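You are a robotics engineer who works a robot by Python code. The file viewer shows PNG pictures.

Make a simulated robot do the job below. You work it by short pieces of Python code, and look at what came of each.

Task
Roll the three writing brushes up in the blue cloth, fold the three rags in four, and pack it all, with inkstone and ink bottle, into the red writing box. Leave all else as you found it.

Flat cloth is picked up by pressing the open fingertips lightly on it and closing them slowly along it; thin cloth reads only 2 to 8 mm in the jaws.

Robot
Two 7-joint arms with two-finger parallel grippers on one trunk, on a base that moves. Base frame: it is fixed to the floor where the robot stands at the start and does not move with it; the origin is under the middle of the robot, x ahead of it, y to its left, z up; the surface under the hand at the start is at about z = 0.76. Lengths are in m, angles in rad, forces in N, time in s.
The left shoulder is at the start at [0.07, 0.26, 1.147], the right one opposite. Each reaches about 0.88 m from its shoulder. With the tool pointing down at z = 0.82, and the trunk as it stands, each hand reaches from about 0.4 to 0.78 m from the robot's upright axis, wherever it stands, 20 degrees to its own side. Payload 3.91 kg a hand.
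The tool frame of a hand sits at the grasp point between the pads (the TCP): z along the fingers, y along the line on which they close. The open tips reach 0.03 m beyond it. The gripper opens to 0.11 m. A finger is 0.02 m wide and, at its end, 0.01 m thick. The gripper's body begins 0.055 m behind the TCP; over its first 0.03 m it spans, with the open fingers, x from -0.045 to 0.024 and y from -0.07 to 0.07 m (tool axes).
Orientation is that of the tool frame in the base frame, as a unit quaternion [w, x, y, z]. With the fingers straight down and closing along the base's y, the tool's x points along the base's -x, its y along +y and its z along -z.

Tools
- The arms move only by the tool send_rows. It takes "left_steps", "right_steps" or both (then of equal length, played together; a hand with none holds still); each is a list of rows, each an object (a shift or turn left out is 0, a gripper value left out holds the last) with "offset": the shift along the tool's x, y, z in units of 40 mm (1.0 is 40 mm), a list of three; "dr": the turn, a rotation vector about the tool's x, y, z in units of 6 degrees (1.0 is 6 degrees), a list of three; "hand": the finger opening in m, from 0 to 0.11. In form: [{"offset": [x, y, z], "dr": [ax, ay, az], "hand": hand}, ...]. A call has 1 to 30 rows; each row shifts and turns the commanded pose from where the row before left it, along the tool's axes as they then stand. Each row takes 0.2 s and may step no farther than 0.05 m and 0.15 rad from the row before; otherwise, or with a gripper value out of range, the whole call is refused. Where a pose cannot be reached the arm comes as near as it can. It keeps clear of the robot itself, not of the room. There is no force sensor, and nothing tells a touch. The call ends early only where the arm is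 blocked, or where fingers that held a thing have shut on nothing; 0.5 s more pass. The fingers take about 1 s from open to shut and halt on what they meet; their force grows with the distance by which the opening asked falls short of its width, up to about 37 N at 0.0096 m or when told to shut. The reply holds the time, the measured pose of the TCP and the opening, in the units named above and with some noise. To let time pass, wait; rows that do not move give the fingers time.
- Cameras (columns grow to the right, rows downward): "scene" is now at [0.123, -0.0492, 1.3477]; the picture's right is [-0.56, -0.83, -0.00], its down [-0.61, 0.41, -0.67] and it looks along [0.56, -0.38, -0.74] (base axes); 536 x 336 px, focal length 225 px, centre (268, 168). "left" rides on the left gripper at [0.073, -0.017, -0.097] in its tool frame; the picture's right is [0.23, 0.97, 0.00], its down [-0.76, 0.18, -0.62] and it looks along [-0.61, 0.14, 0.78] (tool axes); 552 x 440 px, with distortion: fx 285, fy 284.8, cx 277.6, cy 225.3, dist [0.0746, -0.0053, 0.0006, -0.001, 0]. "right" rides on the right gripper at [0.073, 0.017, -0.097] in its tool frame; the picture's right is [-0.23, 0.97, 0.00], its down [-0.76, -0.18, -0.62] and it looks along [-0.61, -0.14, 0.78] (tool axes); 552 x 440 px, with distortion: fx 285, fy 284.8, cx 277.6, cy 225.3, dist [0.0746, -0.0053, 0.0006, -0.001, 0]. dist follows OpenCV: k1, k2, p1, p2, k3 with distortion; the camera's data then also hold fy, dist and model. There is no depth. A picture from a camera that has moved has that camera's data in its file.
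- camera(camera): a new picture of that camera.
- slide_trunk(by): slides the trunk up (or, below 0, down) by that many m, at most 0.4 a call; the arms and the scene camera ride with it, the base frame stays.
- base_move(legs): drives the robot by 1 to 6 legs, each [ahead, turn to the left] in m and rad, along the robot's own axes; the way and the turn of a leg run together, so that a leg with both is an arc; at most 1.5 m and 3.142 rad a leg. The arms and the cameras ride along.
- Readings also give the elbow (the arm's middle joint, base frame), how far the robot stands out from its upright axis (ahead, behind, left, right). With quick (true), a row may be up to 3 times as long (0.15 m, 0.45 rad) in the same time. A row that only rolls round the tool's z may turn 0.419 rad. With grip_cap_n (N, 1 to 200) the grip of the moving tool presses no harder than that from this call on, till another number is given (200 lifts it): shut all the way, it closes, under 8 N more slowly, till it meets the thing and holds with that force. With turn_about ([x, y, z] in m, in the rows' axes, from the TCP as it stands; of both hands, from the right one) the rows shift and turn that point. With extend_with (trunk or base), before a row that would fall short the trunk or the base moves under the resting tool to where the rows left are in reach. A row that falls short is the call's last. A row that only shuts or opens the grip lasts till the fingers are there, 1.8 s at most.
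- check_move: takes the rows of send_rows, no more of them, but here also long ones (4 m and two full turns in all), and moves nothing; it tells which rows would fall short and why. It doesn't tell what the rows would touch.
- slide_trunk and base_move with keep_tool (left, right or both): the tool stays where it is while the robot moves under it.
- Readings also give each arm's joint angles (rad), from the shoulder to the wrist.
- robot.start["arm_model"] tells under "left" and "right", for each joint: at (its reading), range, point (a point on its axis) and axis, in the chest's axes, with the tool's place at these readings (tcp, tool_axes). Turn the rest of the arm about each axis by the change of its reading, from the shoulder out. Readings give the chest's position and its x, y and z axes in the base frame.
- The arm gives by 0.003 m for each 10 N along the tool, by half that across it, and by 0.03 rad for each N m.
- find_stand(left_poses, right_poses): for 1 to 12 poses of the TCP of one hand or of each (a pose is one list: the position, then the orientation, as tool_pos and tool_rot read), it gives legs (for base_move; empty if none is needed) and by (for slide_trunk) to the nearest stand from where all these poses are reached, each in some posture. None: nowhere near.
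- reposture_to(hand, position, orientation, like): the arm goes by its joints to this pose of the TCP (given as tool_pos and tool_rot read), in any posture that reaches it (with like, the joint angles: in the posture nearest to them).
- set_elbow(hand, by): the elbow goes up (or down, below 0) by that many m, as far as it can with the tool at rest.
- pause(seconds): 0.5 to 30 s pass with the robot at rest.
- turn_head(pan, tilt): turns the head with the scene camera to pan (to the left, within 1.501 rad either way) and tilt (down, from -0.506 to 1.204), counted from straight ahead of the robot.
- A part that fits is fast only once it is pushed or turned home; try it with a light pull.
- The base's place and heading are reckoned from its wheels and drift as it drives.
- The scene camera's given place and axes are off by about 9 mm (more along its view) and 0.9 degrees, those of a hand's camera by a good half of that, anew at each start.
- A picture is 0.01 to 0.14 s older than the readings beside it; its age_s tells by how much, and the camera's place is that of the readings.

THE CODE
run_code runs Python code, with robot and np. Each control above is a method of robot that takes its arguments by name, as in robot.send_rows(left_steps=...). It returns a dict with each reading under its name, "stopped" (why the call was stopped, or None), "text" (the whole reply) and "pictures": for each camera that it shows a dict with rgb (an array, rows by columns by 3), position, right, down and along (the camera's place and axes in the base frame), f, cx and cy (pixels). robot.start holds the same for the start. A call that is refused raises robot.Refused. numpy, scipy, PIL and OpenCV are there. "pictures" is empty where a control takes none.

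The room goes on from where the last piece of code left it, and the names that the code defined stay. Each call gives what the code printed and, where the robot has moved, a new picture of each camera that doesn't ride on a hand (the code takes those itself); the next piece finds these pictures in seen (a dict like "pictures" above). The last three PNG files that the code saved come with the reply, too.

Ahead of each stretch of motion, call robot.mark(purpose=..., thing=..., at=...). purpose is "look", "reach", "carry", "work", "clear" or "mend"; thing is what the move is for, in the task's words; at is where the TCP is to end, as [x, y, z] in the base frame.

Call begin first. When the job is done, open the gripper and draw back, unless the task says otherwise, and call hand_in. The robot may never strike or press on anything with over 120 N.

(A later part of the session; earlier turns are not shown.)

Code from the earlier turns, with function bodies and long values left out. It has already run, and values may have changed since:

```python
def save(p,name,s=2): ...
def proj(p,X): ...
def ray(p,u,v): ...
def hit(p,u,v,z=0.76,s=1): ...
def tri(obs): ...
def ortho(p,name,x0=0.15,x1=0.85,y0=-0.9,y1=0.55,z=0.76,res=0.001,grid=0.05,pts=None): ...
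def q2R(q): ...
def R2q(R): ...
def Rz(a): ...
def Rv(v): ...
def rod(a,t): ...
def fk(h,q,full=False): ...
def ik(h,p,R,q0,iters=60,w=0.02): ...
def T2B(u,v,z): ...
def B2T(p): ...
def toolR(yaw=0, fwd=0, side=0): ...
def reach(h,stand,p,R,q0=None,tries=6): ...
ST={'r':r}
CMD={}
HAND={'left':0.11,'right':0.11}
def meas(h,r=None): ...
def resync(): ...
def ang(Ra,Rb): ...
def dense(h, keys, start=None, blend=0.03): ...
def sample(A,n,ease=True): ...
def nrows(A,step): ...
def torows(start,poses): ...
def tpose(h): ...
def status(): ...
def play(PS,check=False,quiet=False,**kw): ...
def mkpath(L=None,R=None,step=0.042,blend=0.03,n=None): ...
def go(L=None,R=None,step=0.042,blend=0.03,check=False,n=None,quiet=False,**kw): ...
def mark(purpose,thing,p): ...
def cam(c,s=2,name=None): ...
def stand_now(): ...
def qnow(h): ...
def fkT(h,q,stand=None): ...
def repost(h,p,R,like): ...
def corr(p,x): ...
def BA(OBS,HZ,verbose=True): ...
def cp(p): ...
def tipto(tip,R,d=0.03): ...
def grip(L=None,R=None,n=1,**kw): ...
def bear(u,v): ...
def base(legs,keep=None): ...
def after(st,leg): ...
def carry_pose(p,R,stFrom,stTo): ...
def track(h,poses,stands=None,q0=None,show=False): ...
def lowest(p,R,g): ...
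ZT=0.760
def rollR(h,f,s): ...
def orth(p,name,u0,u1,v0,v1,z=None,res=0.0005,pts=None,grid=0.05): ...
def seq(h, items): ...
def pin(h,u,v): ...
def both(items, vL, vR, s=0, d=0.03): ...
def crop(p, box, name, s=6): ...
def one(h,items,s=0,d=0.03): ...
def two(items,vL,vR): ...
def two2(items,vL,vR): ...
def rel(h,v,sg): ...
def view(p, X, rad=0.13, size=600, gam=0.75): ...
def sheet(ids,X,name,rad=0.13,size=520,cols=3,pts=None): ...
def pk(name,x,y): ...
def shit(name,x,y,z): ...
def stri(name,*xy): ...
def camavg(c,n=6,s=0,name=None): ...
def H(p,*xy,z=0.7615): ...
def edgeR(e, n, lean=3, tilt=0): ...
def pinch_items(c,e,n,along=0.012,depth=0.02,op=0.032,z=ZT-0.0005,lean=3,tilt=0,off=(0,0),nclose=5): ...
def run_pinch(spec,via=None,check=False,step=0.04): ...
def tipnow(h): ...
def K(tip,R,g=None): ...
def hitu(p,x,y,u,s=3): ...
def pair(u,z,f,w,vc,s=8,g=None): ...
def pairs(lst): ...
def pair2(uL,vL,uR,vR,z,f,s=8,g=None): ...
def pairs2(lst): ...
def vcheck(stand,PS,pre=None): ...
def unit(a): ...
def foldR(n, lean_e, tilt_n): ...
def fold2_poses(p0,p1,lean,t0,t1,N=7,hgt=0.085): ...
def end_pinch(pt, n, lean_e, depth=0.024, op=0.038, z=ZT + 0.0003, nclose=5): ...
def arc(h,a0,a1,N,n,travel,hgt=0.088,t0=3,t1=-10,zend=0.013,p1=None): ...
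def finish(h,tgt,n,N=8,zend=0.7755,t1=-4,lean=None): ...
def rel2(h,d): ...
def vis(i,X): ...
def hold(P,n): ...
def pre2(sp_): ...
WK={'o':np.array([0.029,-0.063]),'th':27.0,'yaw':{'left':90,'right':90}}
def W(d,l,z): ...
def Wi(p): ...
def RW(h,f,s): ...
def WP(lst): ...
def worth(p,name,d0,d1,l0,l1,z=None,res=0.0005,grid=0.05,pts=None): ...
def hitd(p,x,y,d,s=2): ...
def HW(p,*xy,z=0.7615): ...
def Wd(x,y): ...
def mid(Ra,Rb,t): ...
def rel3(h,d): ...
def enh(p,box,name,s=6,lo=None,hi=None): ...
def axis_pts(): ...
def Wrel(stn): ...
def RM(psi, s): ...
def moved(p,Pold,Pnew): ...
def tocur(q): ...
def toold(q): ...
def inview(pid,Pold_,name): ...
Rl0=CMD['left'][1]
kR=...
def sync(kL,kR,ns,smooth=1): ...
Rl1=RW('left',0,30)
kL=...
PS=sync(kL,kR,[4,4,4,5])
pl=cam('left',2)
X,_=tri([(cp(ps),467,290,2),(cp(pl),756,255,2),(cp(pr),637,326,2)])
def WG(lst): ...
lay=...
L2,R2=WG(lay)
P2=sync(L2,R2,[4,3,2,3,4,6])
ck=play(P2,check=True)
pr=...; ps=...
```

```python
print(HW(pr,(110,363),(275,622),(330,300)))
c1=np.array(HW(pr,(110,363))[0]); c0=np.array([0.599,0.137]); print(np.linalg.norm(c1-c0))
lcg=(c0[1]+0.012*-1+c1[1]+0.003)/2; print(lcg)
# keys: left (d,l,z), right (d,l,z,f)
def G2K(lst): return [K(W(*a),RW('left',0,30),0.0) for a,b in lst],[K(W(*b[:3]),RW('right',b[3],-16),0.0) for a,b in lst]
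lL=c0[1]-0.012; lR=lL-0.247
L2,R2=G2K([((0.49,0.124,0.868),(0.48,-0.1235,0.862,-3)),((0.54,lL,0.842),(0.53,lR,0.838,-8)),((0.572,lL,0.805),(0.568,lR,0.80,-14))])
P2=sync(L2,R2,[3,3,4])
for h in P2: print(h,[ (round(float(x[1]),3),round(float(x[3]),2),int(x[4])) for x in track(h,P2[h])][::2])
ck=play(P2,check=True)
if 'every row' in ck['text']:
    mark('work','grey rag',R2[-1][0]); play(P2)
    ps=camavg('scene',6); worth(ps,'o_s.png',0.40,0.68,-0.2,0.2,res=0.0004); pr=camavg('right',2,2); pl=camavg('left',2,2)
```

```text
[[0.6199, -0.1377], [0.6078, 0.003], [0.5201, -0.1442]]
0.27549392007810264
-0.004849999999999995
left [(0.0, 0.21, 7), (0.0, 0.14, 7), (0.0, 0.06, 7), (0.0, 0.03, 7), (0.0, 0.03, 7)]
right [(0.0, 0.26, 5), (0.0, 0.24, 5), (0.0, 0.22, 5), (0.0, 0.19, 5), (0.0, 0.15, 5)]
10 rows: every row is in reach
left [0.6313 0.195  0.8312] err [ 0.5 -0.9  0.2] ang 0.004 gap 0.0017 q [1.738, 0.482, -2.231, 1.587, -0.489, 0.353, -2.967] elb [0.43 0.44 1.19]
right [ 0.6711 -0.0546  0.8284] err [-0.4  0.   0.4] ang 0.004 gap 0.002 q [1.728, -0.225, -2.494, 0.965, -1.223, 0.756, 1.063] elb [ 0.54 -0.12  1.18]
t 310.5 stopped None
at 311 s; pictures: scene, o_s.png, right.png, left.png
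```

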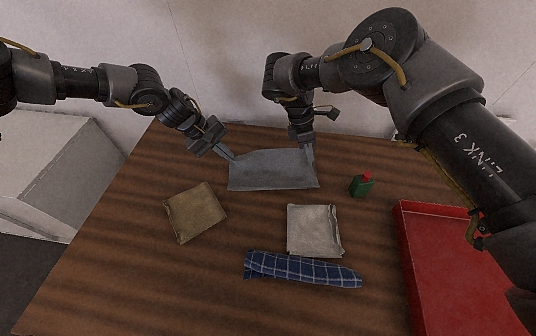

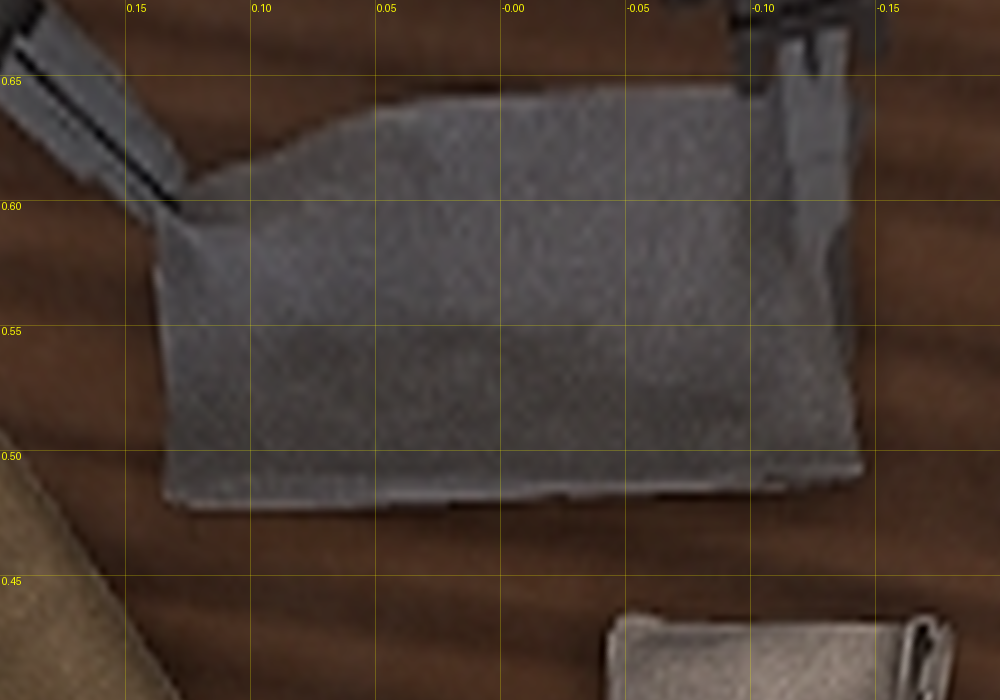

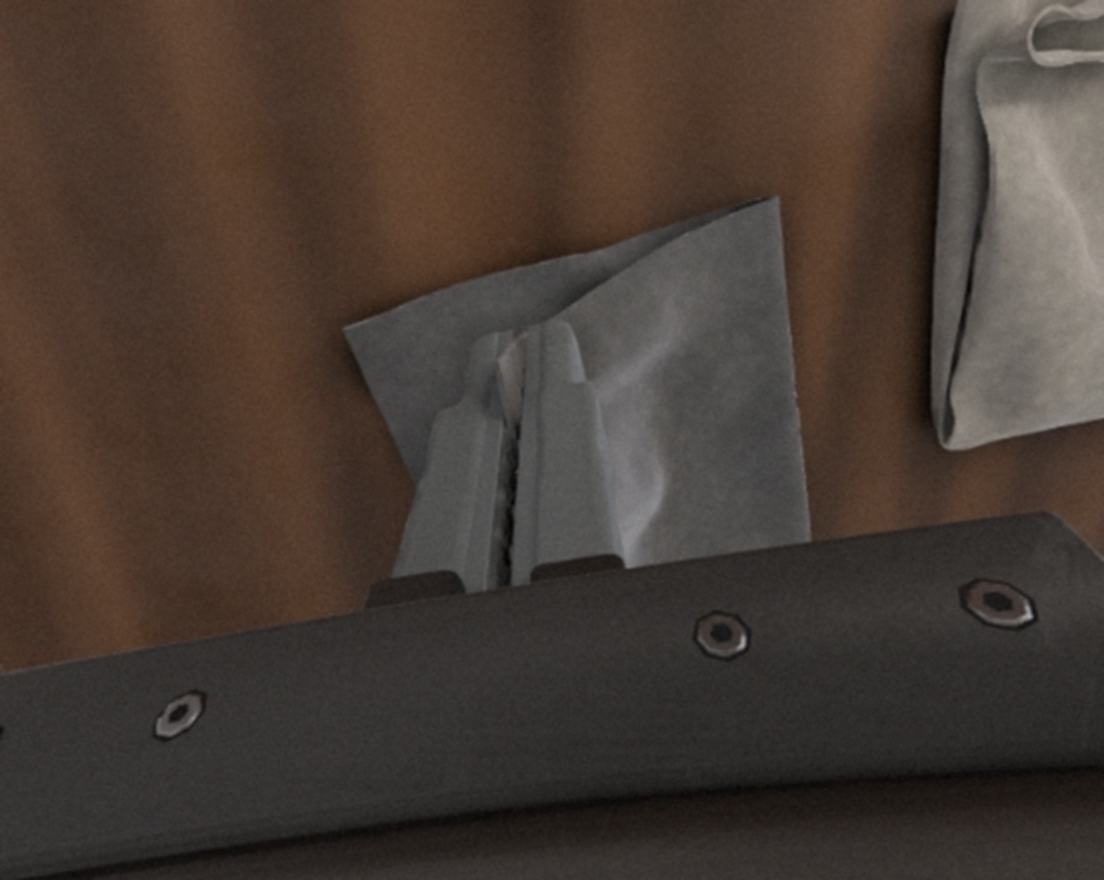

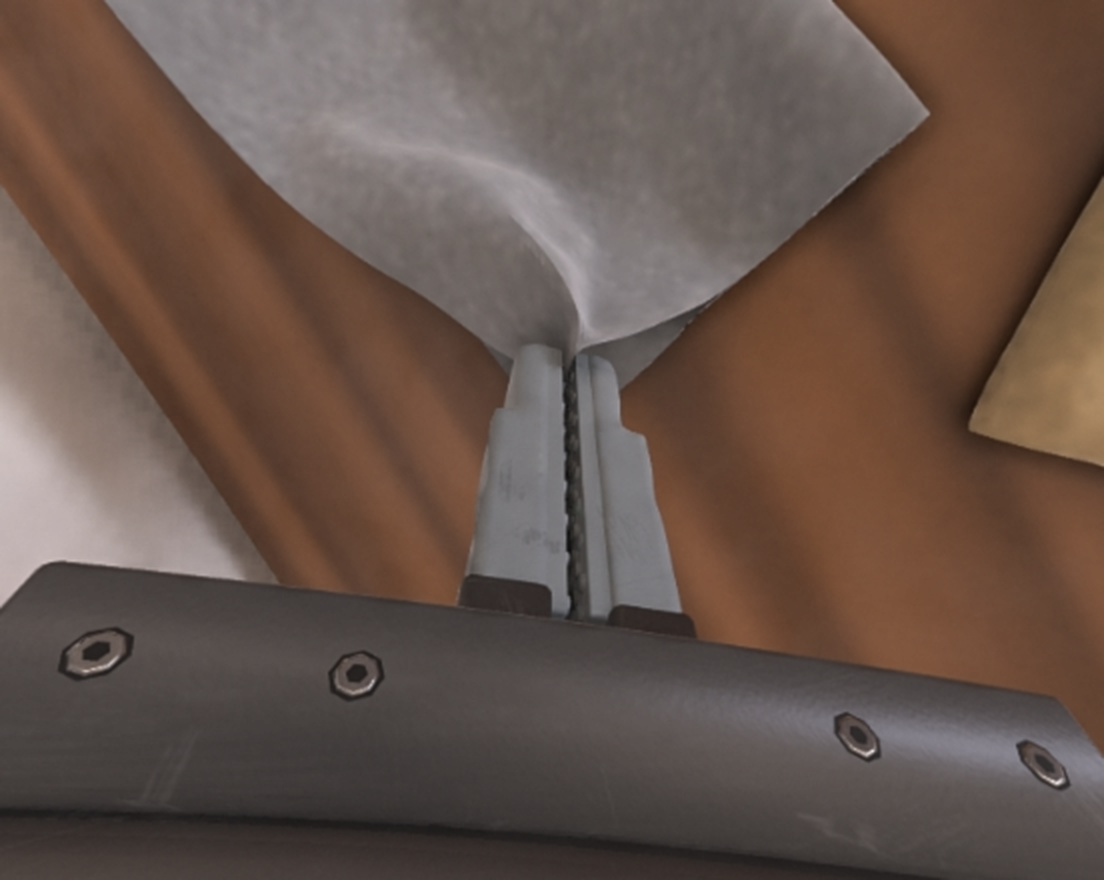

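```python
print(HW(pr,(343,329)),HW(pr,(778,197),z=0.765),HW(pl,(928,114),z=0.765),HW(pl,(625,388),(490,350)))
f3=W(1,0,0)-W(0,0,0); l3=W(0,1,0)-W(0,0,0)
WK['yaw']['left']=34
Rl=RW('left',0,30); pL=tipto(W(0.586,0.127,0.777),Rl); Rr=RW('right',-15,-10); pR=tipto(W(0.589,-0.1255,0.7725),Rr)
PS={'left':seq('left',[(pL,Rl,0.0,3),(pL+l3*0.002,Rl,0.018,2),(pL+l3*0.008+[0,0,0.004],Rl,0.024,1),(pL+l3*0.018+[0,0,0.014],Rl,0.026,1),(pL+l3*0.025+[0,0,0.035],Rl,0.03,1),(pL+l3*0.028+[0,0,0.06],Rl,0.034,1)]),
    'right':seq('right',[(pR,Rr,0.0,3),(pR+f3*0.005+[0,0,0.002],Rr,0.022,2),(pR+f3*0.014+[0,0,0.008],Rr,0.03,1),(pR+f3*0.026+[0,0,0.018],RW('right',-11,-8),0.032,1),(pR+f3*0.034+[0,0,0.038],RW('right',-6,-5),0.034,1),(pR+f3*0.03+[0,0,0.065],RW('right',-2,-2),0.034,1)])}
ck=play(PS,check=True)
if 'every row' in ck['text']:
    mark('work','grey rag',pR); play(PS)
    ps=camavg('scene',6); worth(ps,'o_s.png',0.40,0.68,-0.2,0.2,res=0.0004); pr=camavg('right',2,2); pl=camavg('left',2,2)
```

```text
[[0.6142, -0.1378]] [[0.4832, -0.1441]] [[0.4772, 0.1298]] [[0.5727, 0.1333], [0.6014, 0.0937]]
9 rows: right hand would fall short: row 6 (row 6: joint 3 at its end (1 is at the shoulder); short by 0.009 m and 0.0 rad; another posture of the arm reaches the last pose; with extend_with the robot looks for a place from which the rows are in reach)
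at 311 s; pictures: scene
```

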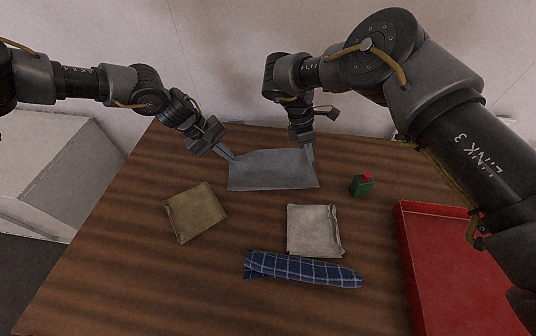

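```python
Rr=RW('right',-12,-6); pR=tipto(W(0.585,-0.126,0.772),Rr)
PS['right']=seq('right',[(pR,Rr,0.0,3),(tipto(W(0.59,-0.126,0.774),RW('right',-10,-4)),RW('right',-10,-4),0.022,2),(tipto(W(0.599,-0.126,0.779),RW('right',-6,-2)),RW('right',-6,-2),0.03,1),(tipto(W(0.612,-0.126,0.789),RW('right',-2,0)),RW('right',-2,0),0.032,1),(tipto(W(0.622,-0.126,0.808),RW('right',2,0)),RW('right',2,0),0.034,1),(tipto(W(0.618,-0.126,0.835),RW('right',4,0)),RW('right',4,0),0.034,1)])
ck=play(PS,check=True)
if 'every row' in ck['text']:
    mark('work','grey rag',pR); play(PS)
    ps=camavg('scene',6); worth(ps,'o_s.png',0.40,0.68,-0.2,0.2,res=0.0004); pr=camavg('right',2,2); pl=camavg('left',2,2)
```

```text
9 rows: every row is in reach
left [0.6404 0.2274 0.8631] err [ 0.2 -0.2  0.1] ang 0.005 gap 0.0343 q [1.798, 0.532, -2.225, 1.559, -0.541, 0.449, -2.939] elb [0.42 0.46 1.2 ]
right [ 0.7136 -0.0606  0.8654] err [-0.2  0.1  0.5] ang 0.004 gap 0.0323 q [1.803, 0.14, -2.143, 1.328, -1.072, 0.281, 1.215] elb [ 0.57 -0.25  1.22]
t 313.3 stopped None
at 313 s; pictures: scene, o_s.png, right.png, left.png
```

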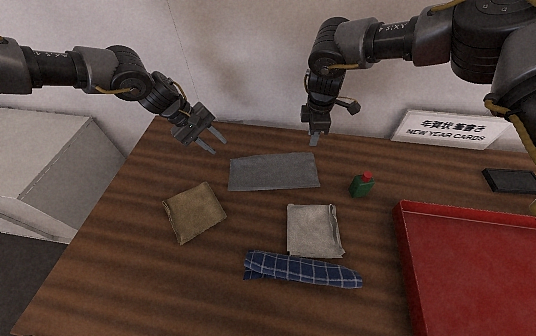

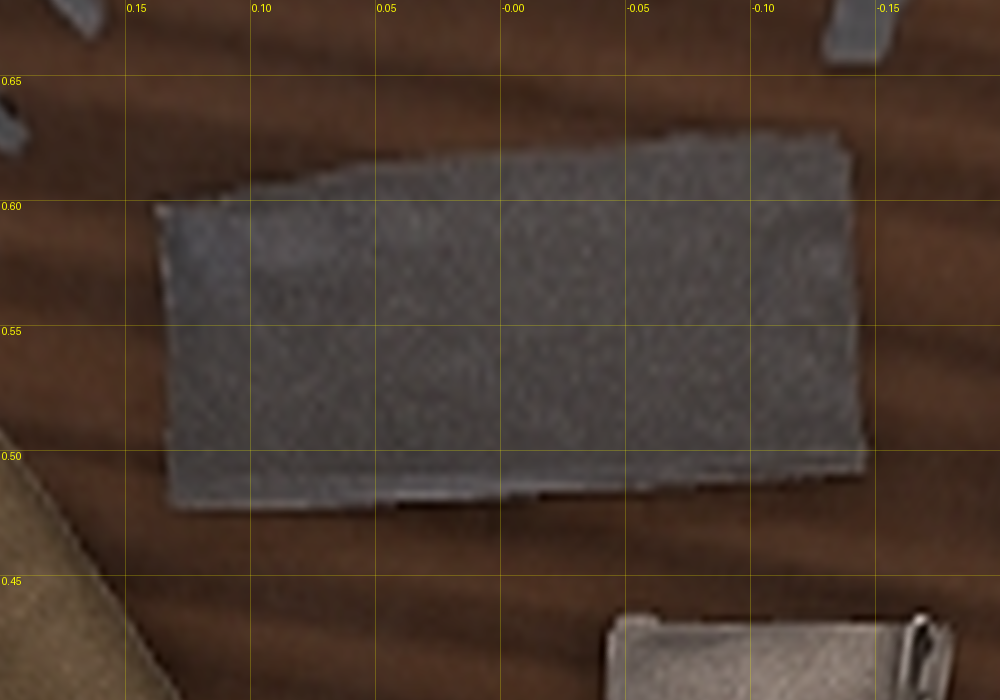

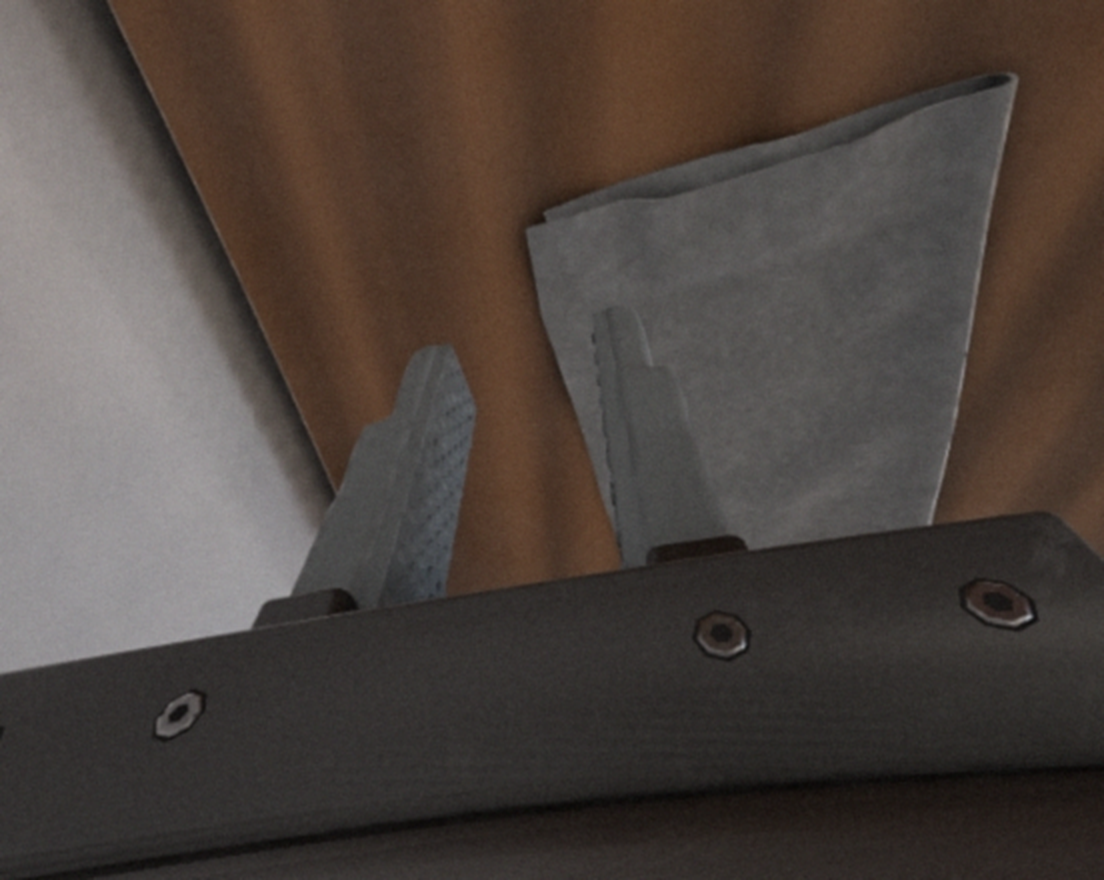

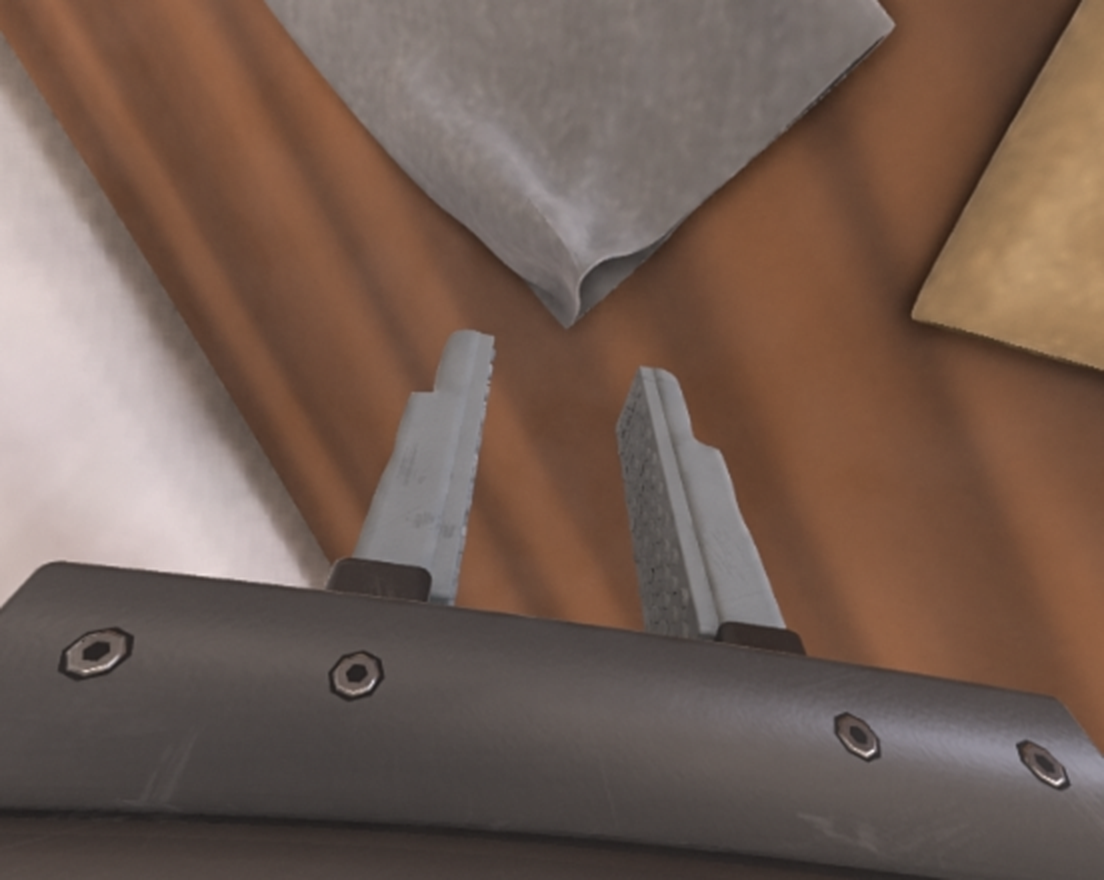

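```python
print(HW(pl,(569,328),(660,246),z=0.762),HW(pl,(895,24),z=0.765),HW(pr,(527,229),(543,211),z=0.763),HW(pr,(1018,76),z=0.765))
nn=unit(np.r_[Wd(0.04,-1),0])[:2]; LEAN={'left':23,'right':-11}
ep={'left':W(0.500,0.131,0)[:2],'right':W(0.583,0.134,0)[:2]}
spec={h:end_pinch(ep[h],nn,LEAN[h],depth=0.026,op=0.037) for h in ep}
F0={h:spec[h][1][3][0]+0.03*spec[h][1][3][1][:,2] for h in ep}
tgt={'left':W(0.512,-0.120,0)[:2],'right':W(0.595,-0.1165,0)[:2]}
st=stand_now(); sv=dict(CMD)
for h1,h2 in((23,4),(24,3),(25,5)):
    s1=(st[0],st[1],h1,st[3]); s2=(st[0],st[1],h2,st[3])
    for h in F0:
        A=arc(h,0,98,10,nn,0.228,t0=3,t1=(0 if h=='left' else -8))
        q0={'left':[1.7,0.2,-1.95,1.9,-1.1,0,0],'right':[1.6,0.1,-1.95,1.4,-1.2,0,0]}[h]
        tr=track(h,[spec[h][0]]*4+[spec[h][1][2][:3]]+A,stands=s1,q0=q0)
        t2=track(h,[A[-1]]*6,stands=[(st[0],st[1],x,st[3]) for x in np.linspace(h1,h2,6)],q0=tr[-1][0])
        CMD[h]=A[-1][:2]; Fi=finish(h,tgt[h],nn,t1=-3); CMD.update(sv)
        t3=track(h,Fi,stands=s2,q0=t2[-1][0])
        print(h1,h2,h,' '.join('%d/%.2f'%(x[1]*1000+x[2]*300,x[3]) for x in tr[3:6]+tr[-2:]+t2[-2:]+t3[::2]+t3[-1:]))
```

```text
[[0.5976, 0.1328], [0.5546, 0.1314]] [[0.4755, 0.1279]] [[0.6239, -0.1365], [0.6175, -0.1408]] [[0.4898, -0.146]]
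23 4 left 0/0.33 0/0.36 0/0.31 0/0.09 0/0.04 0/0.26 0/0.26 0/0.26 0/0.19 0/0.12 0/0.06 0/0.05
23 4 right 0/0.11 0/0.08 0/0.17 0/0.28 0/0.29 0/0.18 0/0.04 0/0.09 0/0.16 0/0.22 0/0.25 0/0.25
24 3 left 0/0.33 0/0.36 0/0.32 0/0.07 0/0.03 0/0.26 0/0.26 0/0.26 0/0.21 0/0.13 0/0.08 0/0.06
24 3 right 0/0.14 0/0.12 0/0.21 0/0.28 0/0.29 0/0.16 0/0.03 0/0.06 0/0.13 0/0.18 0/0.21 0/0.21
25 5 left 0/0.33 0/0.36 0/0.32 0/0.06 0/0.03 0/0.25 0/0.26 0/0.26 0/0.18 0/0.10 0/0.05 0/0.03
25 5 right 0/0.18 0/0.16 0/0.24 0/0.28 0/0.29 0/0.23 0/0.08 0/0.12 0/0.20 0/0.26 0/0.29 0/0.29
at 313 s; pictures: none, as the robot has not moved
```

```python
leg=[0,np.radians(23.3-st[2])]; s2=after(st,leg)
tg={h:carry_pose(spec[h][0][0]+[0,0,0.012],spec[h][0][1],s2,st) for h in spec}
print({h:np.round(Wi(tg[h][0]),3) for h in tg})
Ra=CMD['left'][1]; Rb=tg['left'][1]; Rm_=toolR(WK['th']+105,8,-14)
kL=[(W(0.52,0.12,0.875),Rm_,0.037),(tg['left'][0]+np.r_[Wd(-0.012,0.035),0.008],mid(Rm_,Rb,0.92),0.037),(tg['left'][0],Rb,0.037)]
kR=[(W(0.61,-0.10,0.86),mid(CMD['right'][1],tg['right'][1],0.7),0.037),(tg['right'][0],tg['right'][1],0.037)]
PS=mkpath(kL,kR,step=0.045)
ck=play(PS,check=True)
if 'every row' in ck['text']:
    mark('reach','grey rag',spec['left'][0][0]); play(PS); base([leg])
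    pl=camavg('left',2,2); pr=camavg('right',2,2)
```

```text
{'left': array([ 0.504, -0.004]), 'right': array([ 0.602, -0.026])}
18 rows: every row is in reach
left [0.585  0.0427 0.8443] err [-0.1 -0.7  0.9] ang 0.005 gap 0.0373 q [1.714, 0.026, -1.957, 1.847, -1.117, -0.367, 0.017] elb [0.49 0.28 1.19]
right [0.6853 0.0358 0.8442] err [-0.1 -0.5  0.8] ang 0.003 gap 0.0353 q [1.71, -0.272, -2.41, 0.775, -1.091, 0.869, -0.222] elb [ 0.53 -0.1   1.17]
t 317.3 stopped None
left [0.5516 0.1657 0.8443] err [0. 0. 0.] ang 0.0 gap 0.0373 q [1.712, 0.026, -1.957, 1.847, -1.115, -0.368, 0.014] elb [0.4  0.37 1.19]
right [0.6494 0.1849 0.8441] err [0. 0. 0.] ang 0.0 gap 0.0353 q [1.712, -0.271, -2.405, 0.78, -1.089, 0.866, -0.225] elb [0.54 0.01 1.17]
t 318.8 stopped None
stand [ 0.087 -0.029 23.22   1.144] [0.0813, -0.0443, 0.231] [0.72, 0.28, 0.33, 0.33]
at 319 s; pictures: scene, left.png, right.png
```

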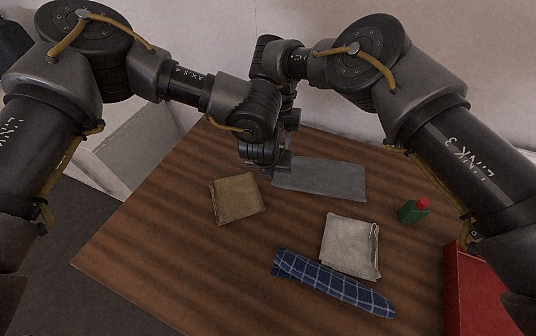

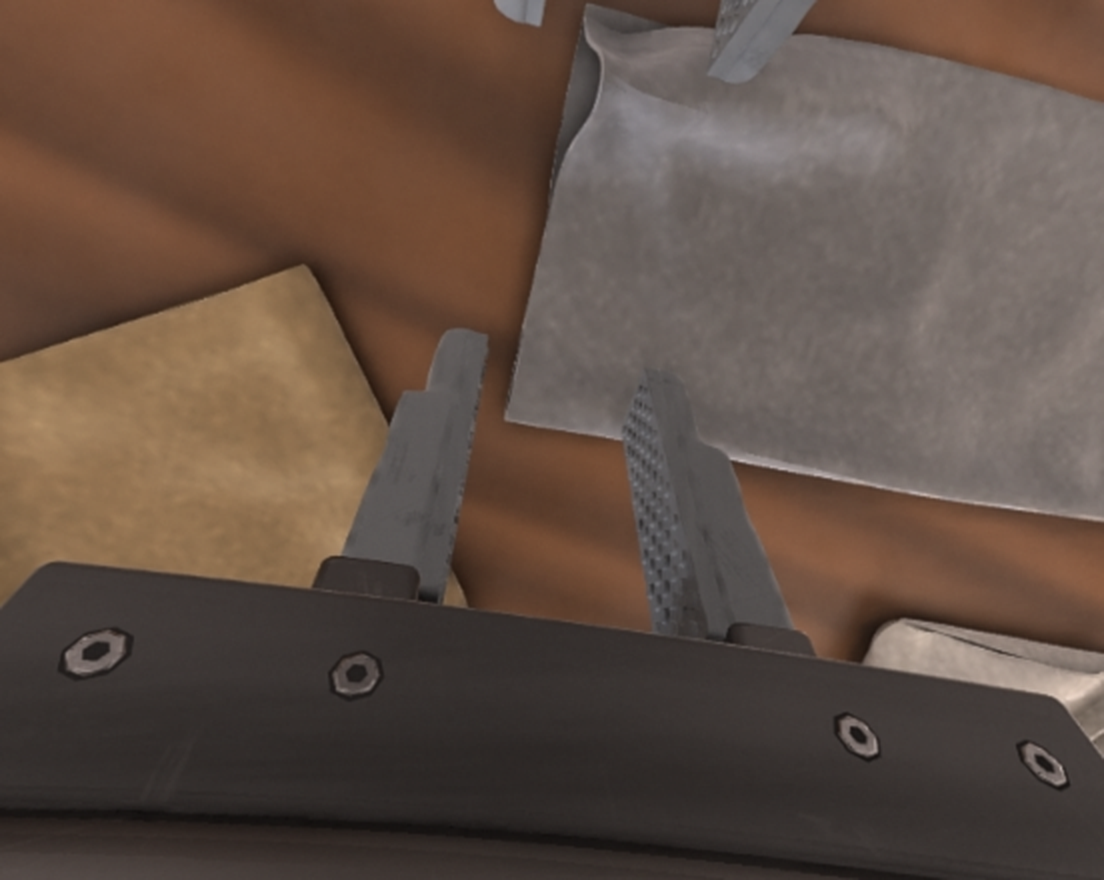

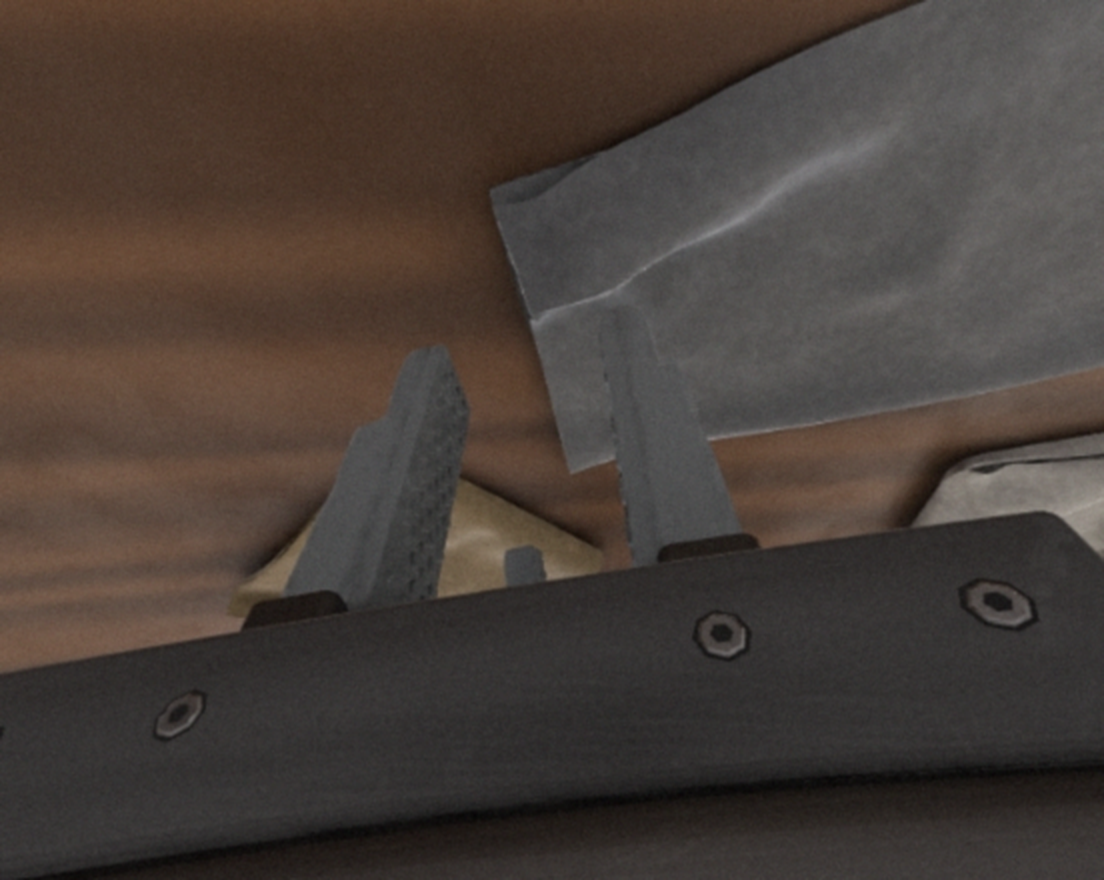

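```python
print('L',HW(pl,(505,420),z=0.766),HW(pl,(540,245),(586,5),(590,42),z=0.763))
print('R',HW(pr,(490,190),(494,205),(569,472),z=0.763))
print(Wi(tipnow('left')),Wi(tipnow('right')))
```

```text
L [[0.4801, 0.1262]] [[0.5378, 0.1276], [0.6016, 0.1297], [0.5938, 0.1263]]
R [[0.6037, 0.1264], [0.5996, 0.1264], [0.4774, 0.1249]]
[0.50100979 0.12093232] [0.58319427 0.12471344]
at 319 s; pictures: none, as the robot has not moved
```

```python
ep={'left':W(0.504,0.1265,0)[:2],'right':W(0.586,0.127,0)[:2]}
spec={h:end_pinch(ep[h],nn,LEAN[h],depth=0.026,op=0.037,z=ZT-0.0001) for h in ep}
F0={h:spec[h][1][3][0]+0.03*spec[h][1][3][1][:,2] for h in ep}
PS={h:seq(h,pre2(spec[h])) for h in spec}
ck=play(PS,check=True)
if 'every row' in ck['text']:
    mark('reach','grey rag',spec['left'][1][3][0]); play(PS)
    pl=cam('left',2); pr=cam('right',2)
```

```text
10 rows: every row is in reach
left [0.5573 0.1484 0.7926] err [-0.9  0.4  1.6] ang 0.008 gap 0.0053 q [1.597, -0.033, -2.002, 1.733, -1.068, -0.447, -0.042] elb [0.41 0.35 1.14]
right [0.6553 0.1651 0.7934] err [-1.1  1.   2.4] ang 0.005 gap 0.003 q [1.621, -0.234, -2.421, 0.775, -1.042, 0.791, -0.232] elb [0.55 0.   1.14]
t 326.0 stopped None
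at 326 s; pictures: scene, left.png, right.png
```

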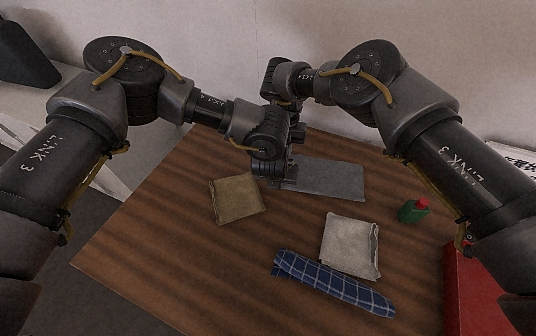

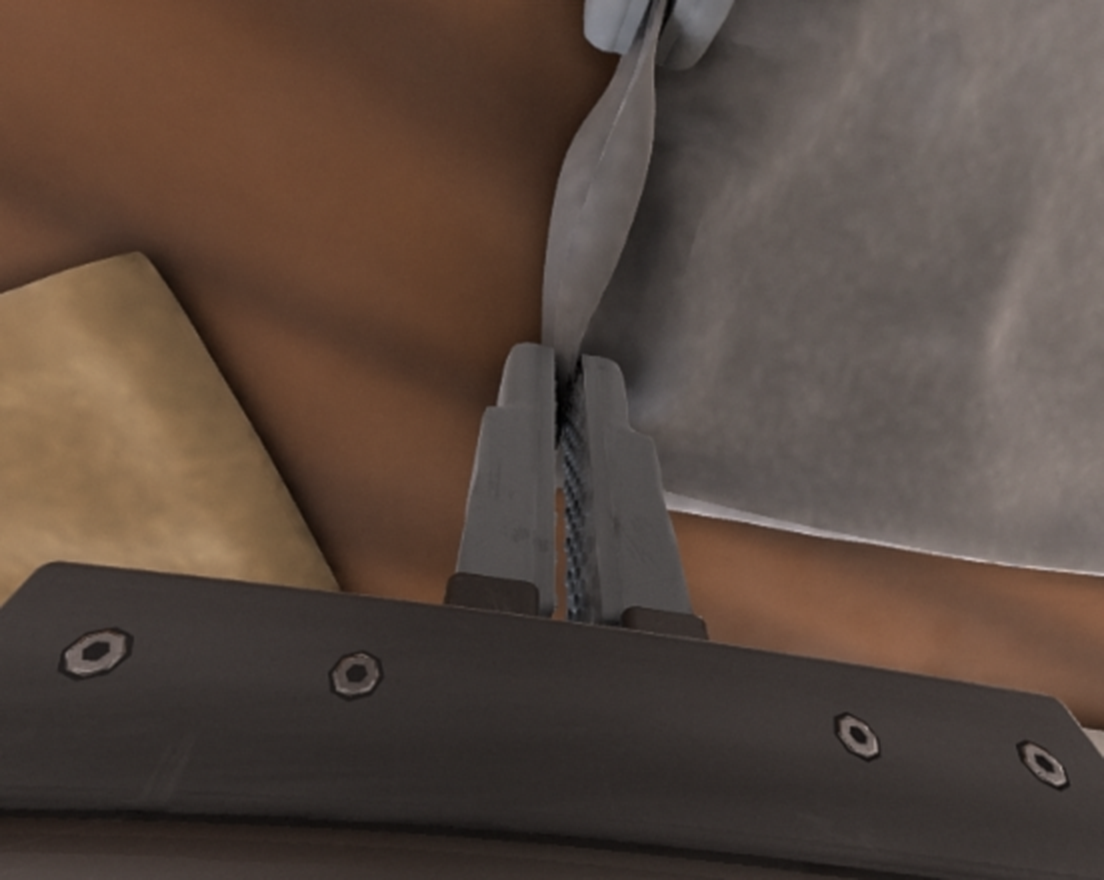

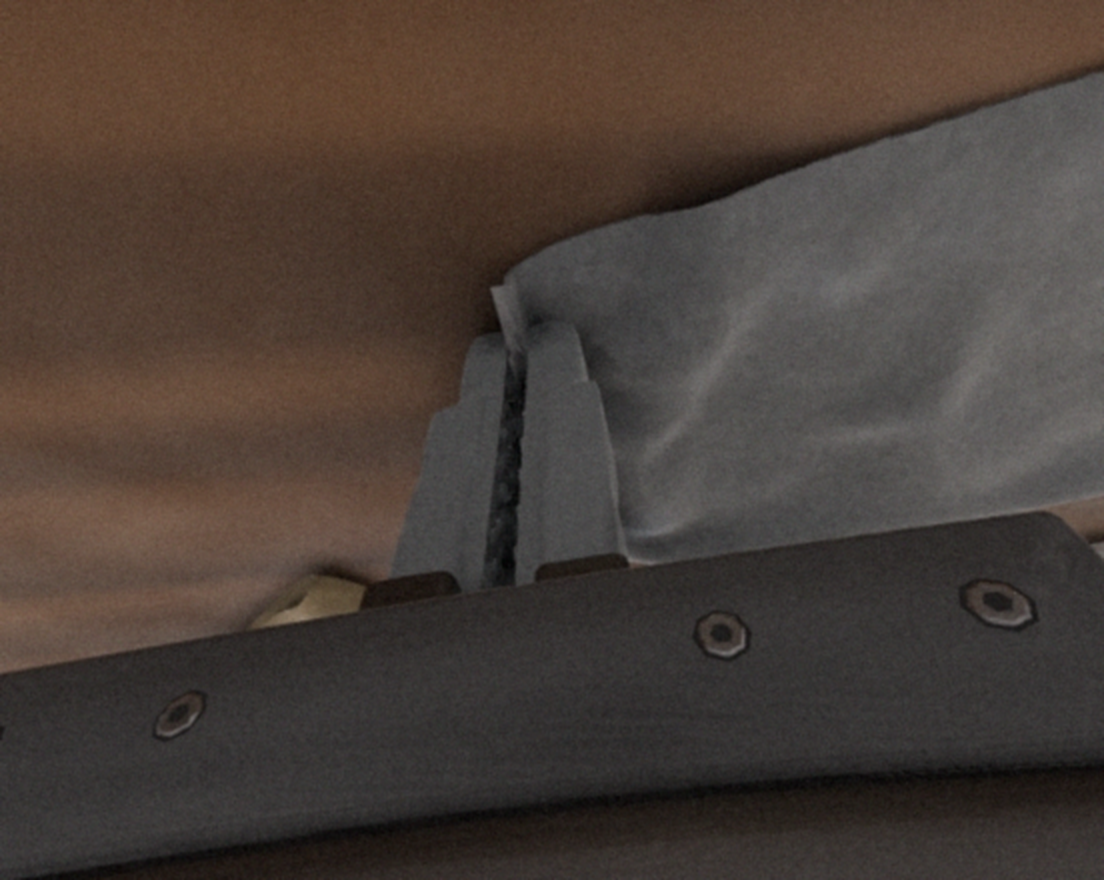

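```python
A={h:arc(h,0,97,10,nn,0.228,t0=3,t1=(0 if h=='left' else -8)) for h in F0}
ck=play(A,check=True)
if 'every row' in ck['text']:
    mark('work','grey rag',np.r_[tgt['left'],0.805]); play(A)
    base([[0,np.radians(4-stand_now()[2])]],'both'); HAND.update(left=0.0,right=0.0)
    pl=camavg('left',2,2); pr=camavg('right',2,2)
```

```text
10 rows: every row is in reach
left [0.5824 0.0214 0.886 ] err [-0.1 -0.2  0.3] ang 0.006 gap 0.0046 q [1.768, -0.358, -1.843, 1.496, -1.244, -0.19, 0.082] elb [0.42 0.22 1.2 ]
right [0.6805 0.0356 0.886 ] err [-0.6  0.2  0.3] ang 0.006 gap 0.003 q [1.862, 0.274, -2.183, 1.395, -1.082, 0.569, -0.236] elb [ 0.61 -0.17  1.23]
t 328.5 stopped None
left [0.5818 0.0253 0.8854] err [0. 0. 0.] ang 0.0 gap 0.0046 q [1.78, -0.073, -1.874, 1.819, -1.344, -0.258, 0.394] elb [0.5  0.23 1.21]
right [0.6802 0.0402 0.8861] err [0. 0. 0.] ang 0.0 gap 0.003 q [1.801, -0.257, -2.349, 0.855, -1.068, 0.892, -0.459] elb [ 0.53 -0.12  1.2 ]
t 331.8 stopped None
stand [ 0.086 -0.028  7.047  1.144] [0.0816, -0.0418, -0.052] [0.72, 0.28, 0.32, 0.33]
at 332 s; pictures: scene, left.png, right.png
```

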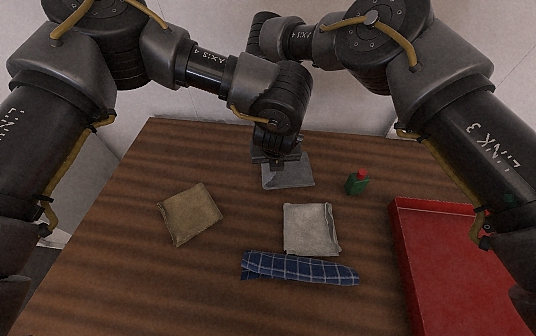

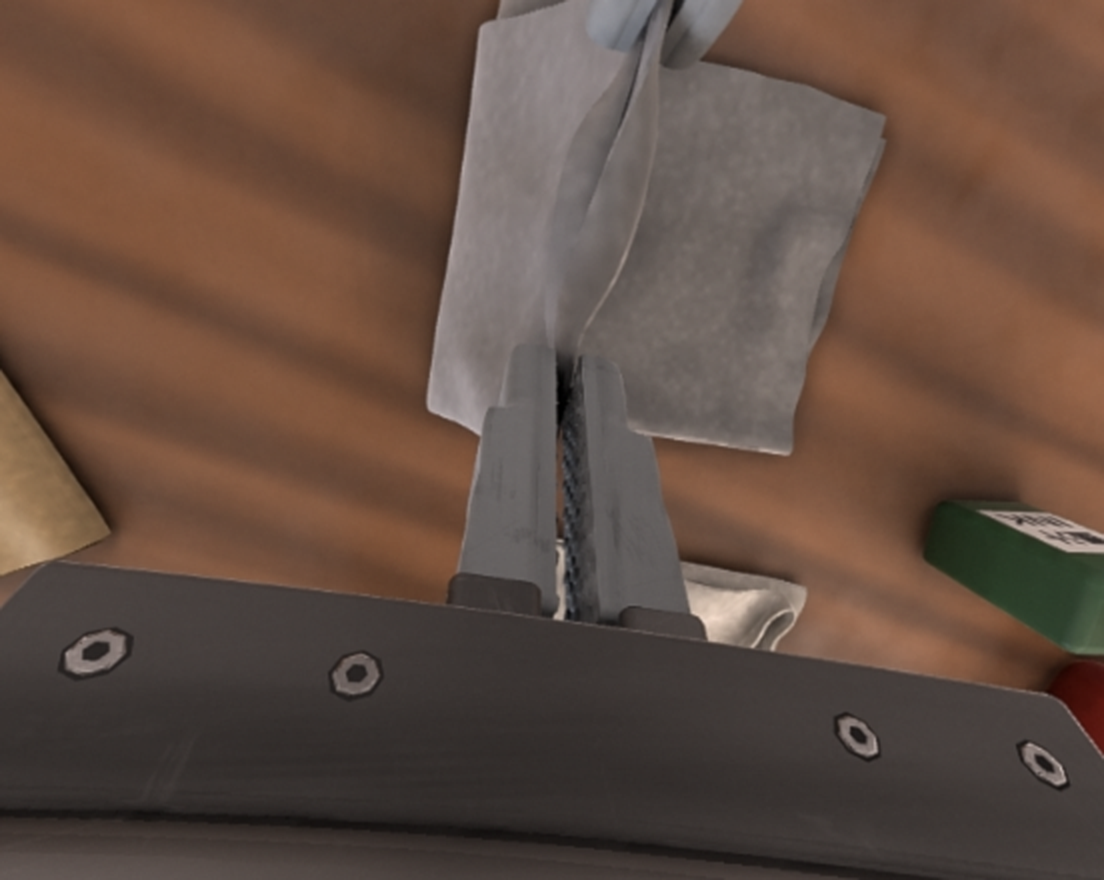

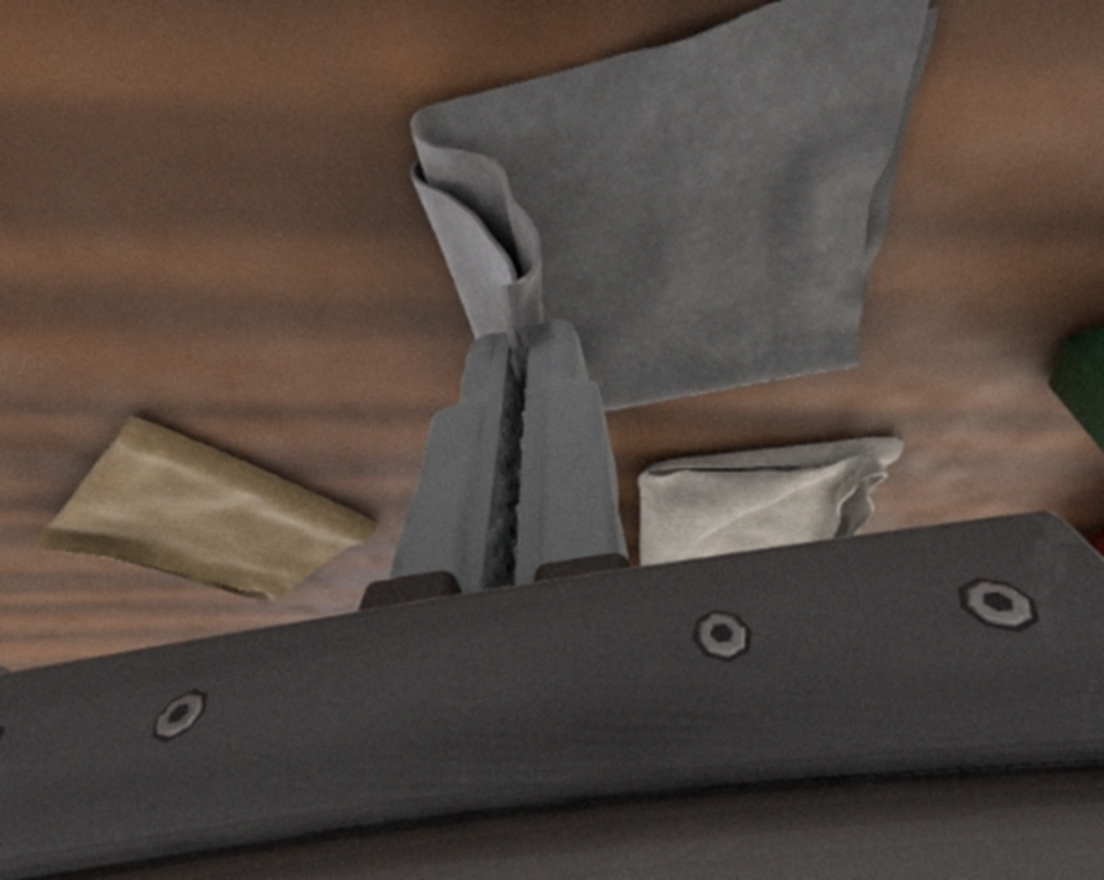

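```python
print(ST['r']['text'][-300:])
print('L',HW(pl,(790,455),z=0.766),HW(pl,(884,117),(885,140),(810,345),z=0.763))
print('R',HW(pr,(857,365),z=0.766),HW(pr,(937,8),z=0.763))
tgt={'left':W(0.514,-0.122,0)[:2],'right':W(0.598,-0.118,0)[:2]}
for t1 in (-3,2,6):
    PS={h:finish(h,tgt[h],nn,t1=(t1 if h=='left' else -3)) for h in tgt}; play(PS,check=True)
```

```text
travel left (down, up): [-0.655, 0.285]
robot x, y, heading: [0.0816, -0.0418, -0.052]
stands out: [0.72, 0.28, 0.32, 0.33]
chest position: [0.0798, -0.0425, 1.1445]
chest axes: [[0.9985, -0.055, -0.0003], [0.055, 0.9985, -0.0004], [0.0003, 0.0004, 1.0]]
head pan, tilt: [0.0, 0.949]
cut short: leg 1
L [[0.4927, -0.1448]] [[0.6252, -0.1309], [0.6184, -0.1348], [0.5401, -0.1369]]
R [[0.4898, -0.1453]] [[0.617, -0.1372]]
8 rows: every row is in reach
8 rows: every row is in reach
8 rows: every row is in reach
at 332 s; pictures: scene
```

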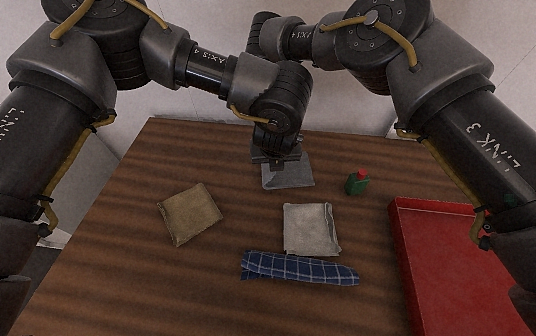

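```python
n3=np.r_[nn,0]
tgt={'left':W(0.515,-0.121,0)[:2],'right':W(0.598,-0.118,0)[:2]}
PS={'left':finish('left',tgt['left'],nn,t1=-2),'right':finish('right',tgt['right'],nn,t1=-12,zend=0.7765)}
sv=dict(CMD)
for h in PS:
    p,R=PS[h][-1][:2]; CMD[h]=(p,R); HAND[h]=0.003; tp=p+0.03*R[:,2]
    Rb=foldR(nn,LEAN[h],6 if h=='left' else -6)
    PS[h]=PS[h]+seq(h,[(p+n3*0.006,R,0.02,2),(tipto(tp+n3*0.014+[0,0,0.005],mid(R,Rb,0.5)),mid(R,Rb,0.5),0.026,1),(tipto(tp+n3*0.022+[0,0,0.014],Rb),Rb,0.028,1),(tipto(tp+n3*0.022+[0,0,0.035],Rb),Rb,0.03,1),(tipto(tp+n3*0.005+[0,0,0.065],Rb),Rb,0.03,1)])
CMD.update(sv); HAND.update(left=0.0,right=0.0)
ck=play(PS,check=True)
if 'every row' in ck['text']:
    play(PS)
    pl=camavg('left',2,2); pr=camavg('right',2,2); ps=camavg('scene',4,2)
```

```text
14 rows: every row is in reach
left [ 0.6018 -0.075   0.868 ] err [-0.3  0.   0. ] ang 0.005 gap 0.0297 q [1.709, -0.274, -1.859, 1.503, -1.271, -0.262, 0.297] elb [0.49 0.15 1.18]
right [ 0.7019 -0.0629  0.8712] err [-0.1 -0.6  0.4] ang 0.004 gap 0.03 q [1.784, 0.038, -2.236, 1.056, -1.096, 0.716, -0.586] elb [ 0.56 -0.22  1.21]
t 335.5 stopped None
at 336 s; pictures: scene, left.png, right.png, scene.png
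```

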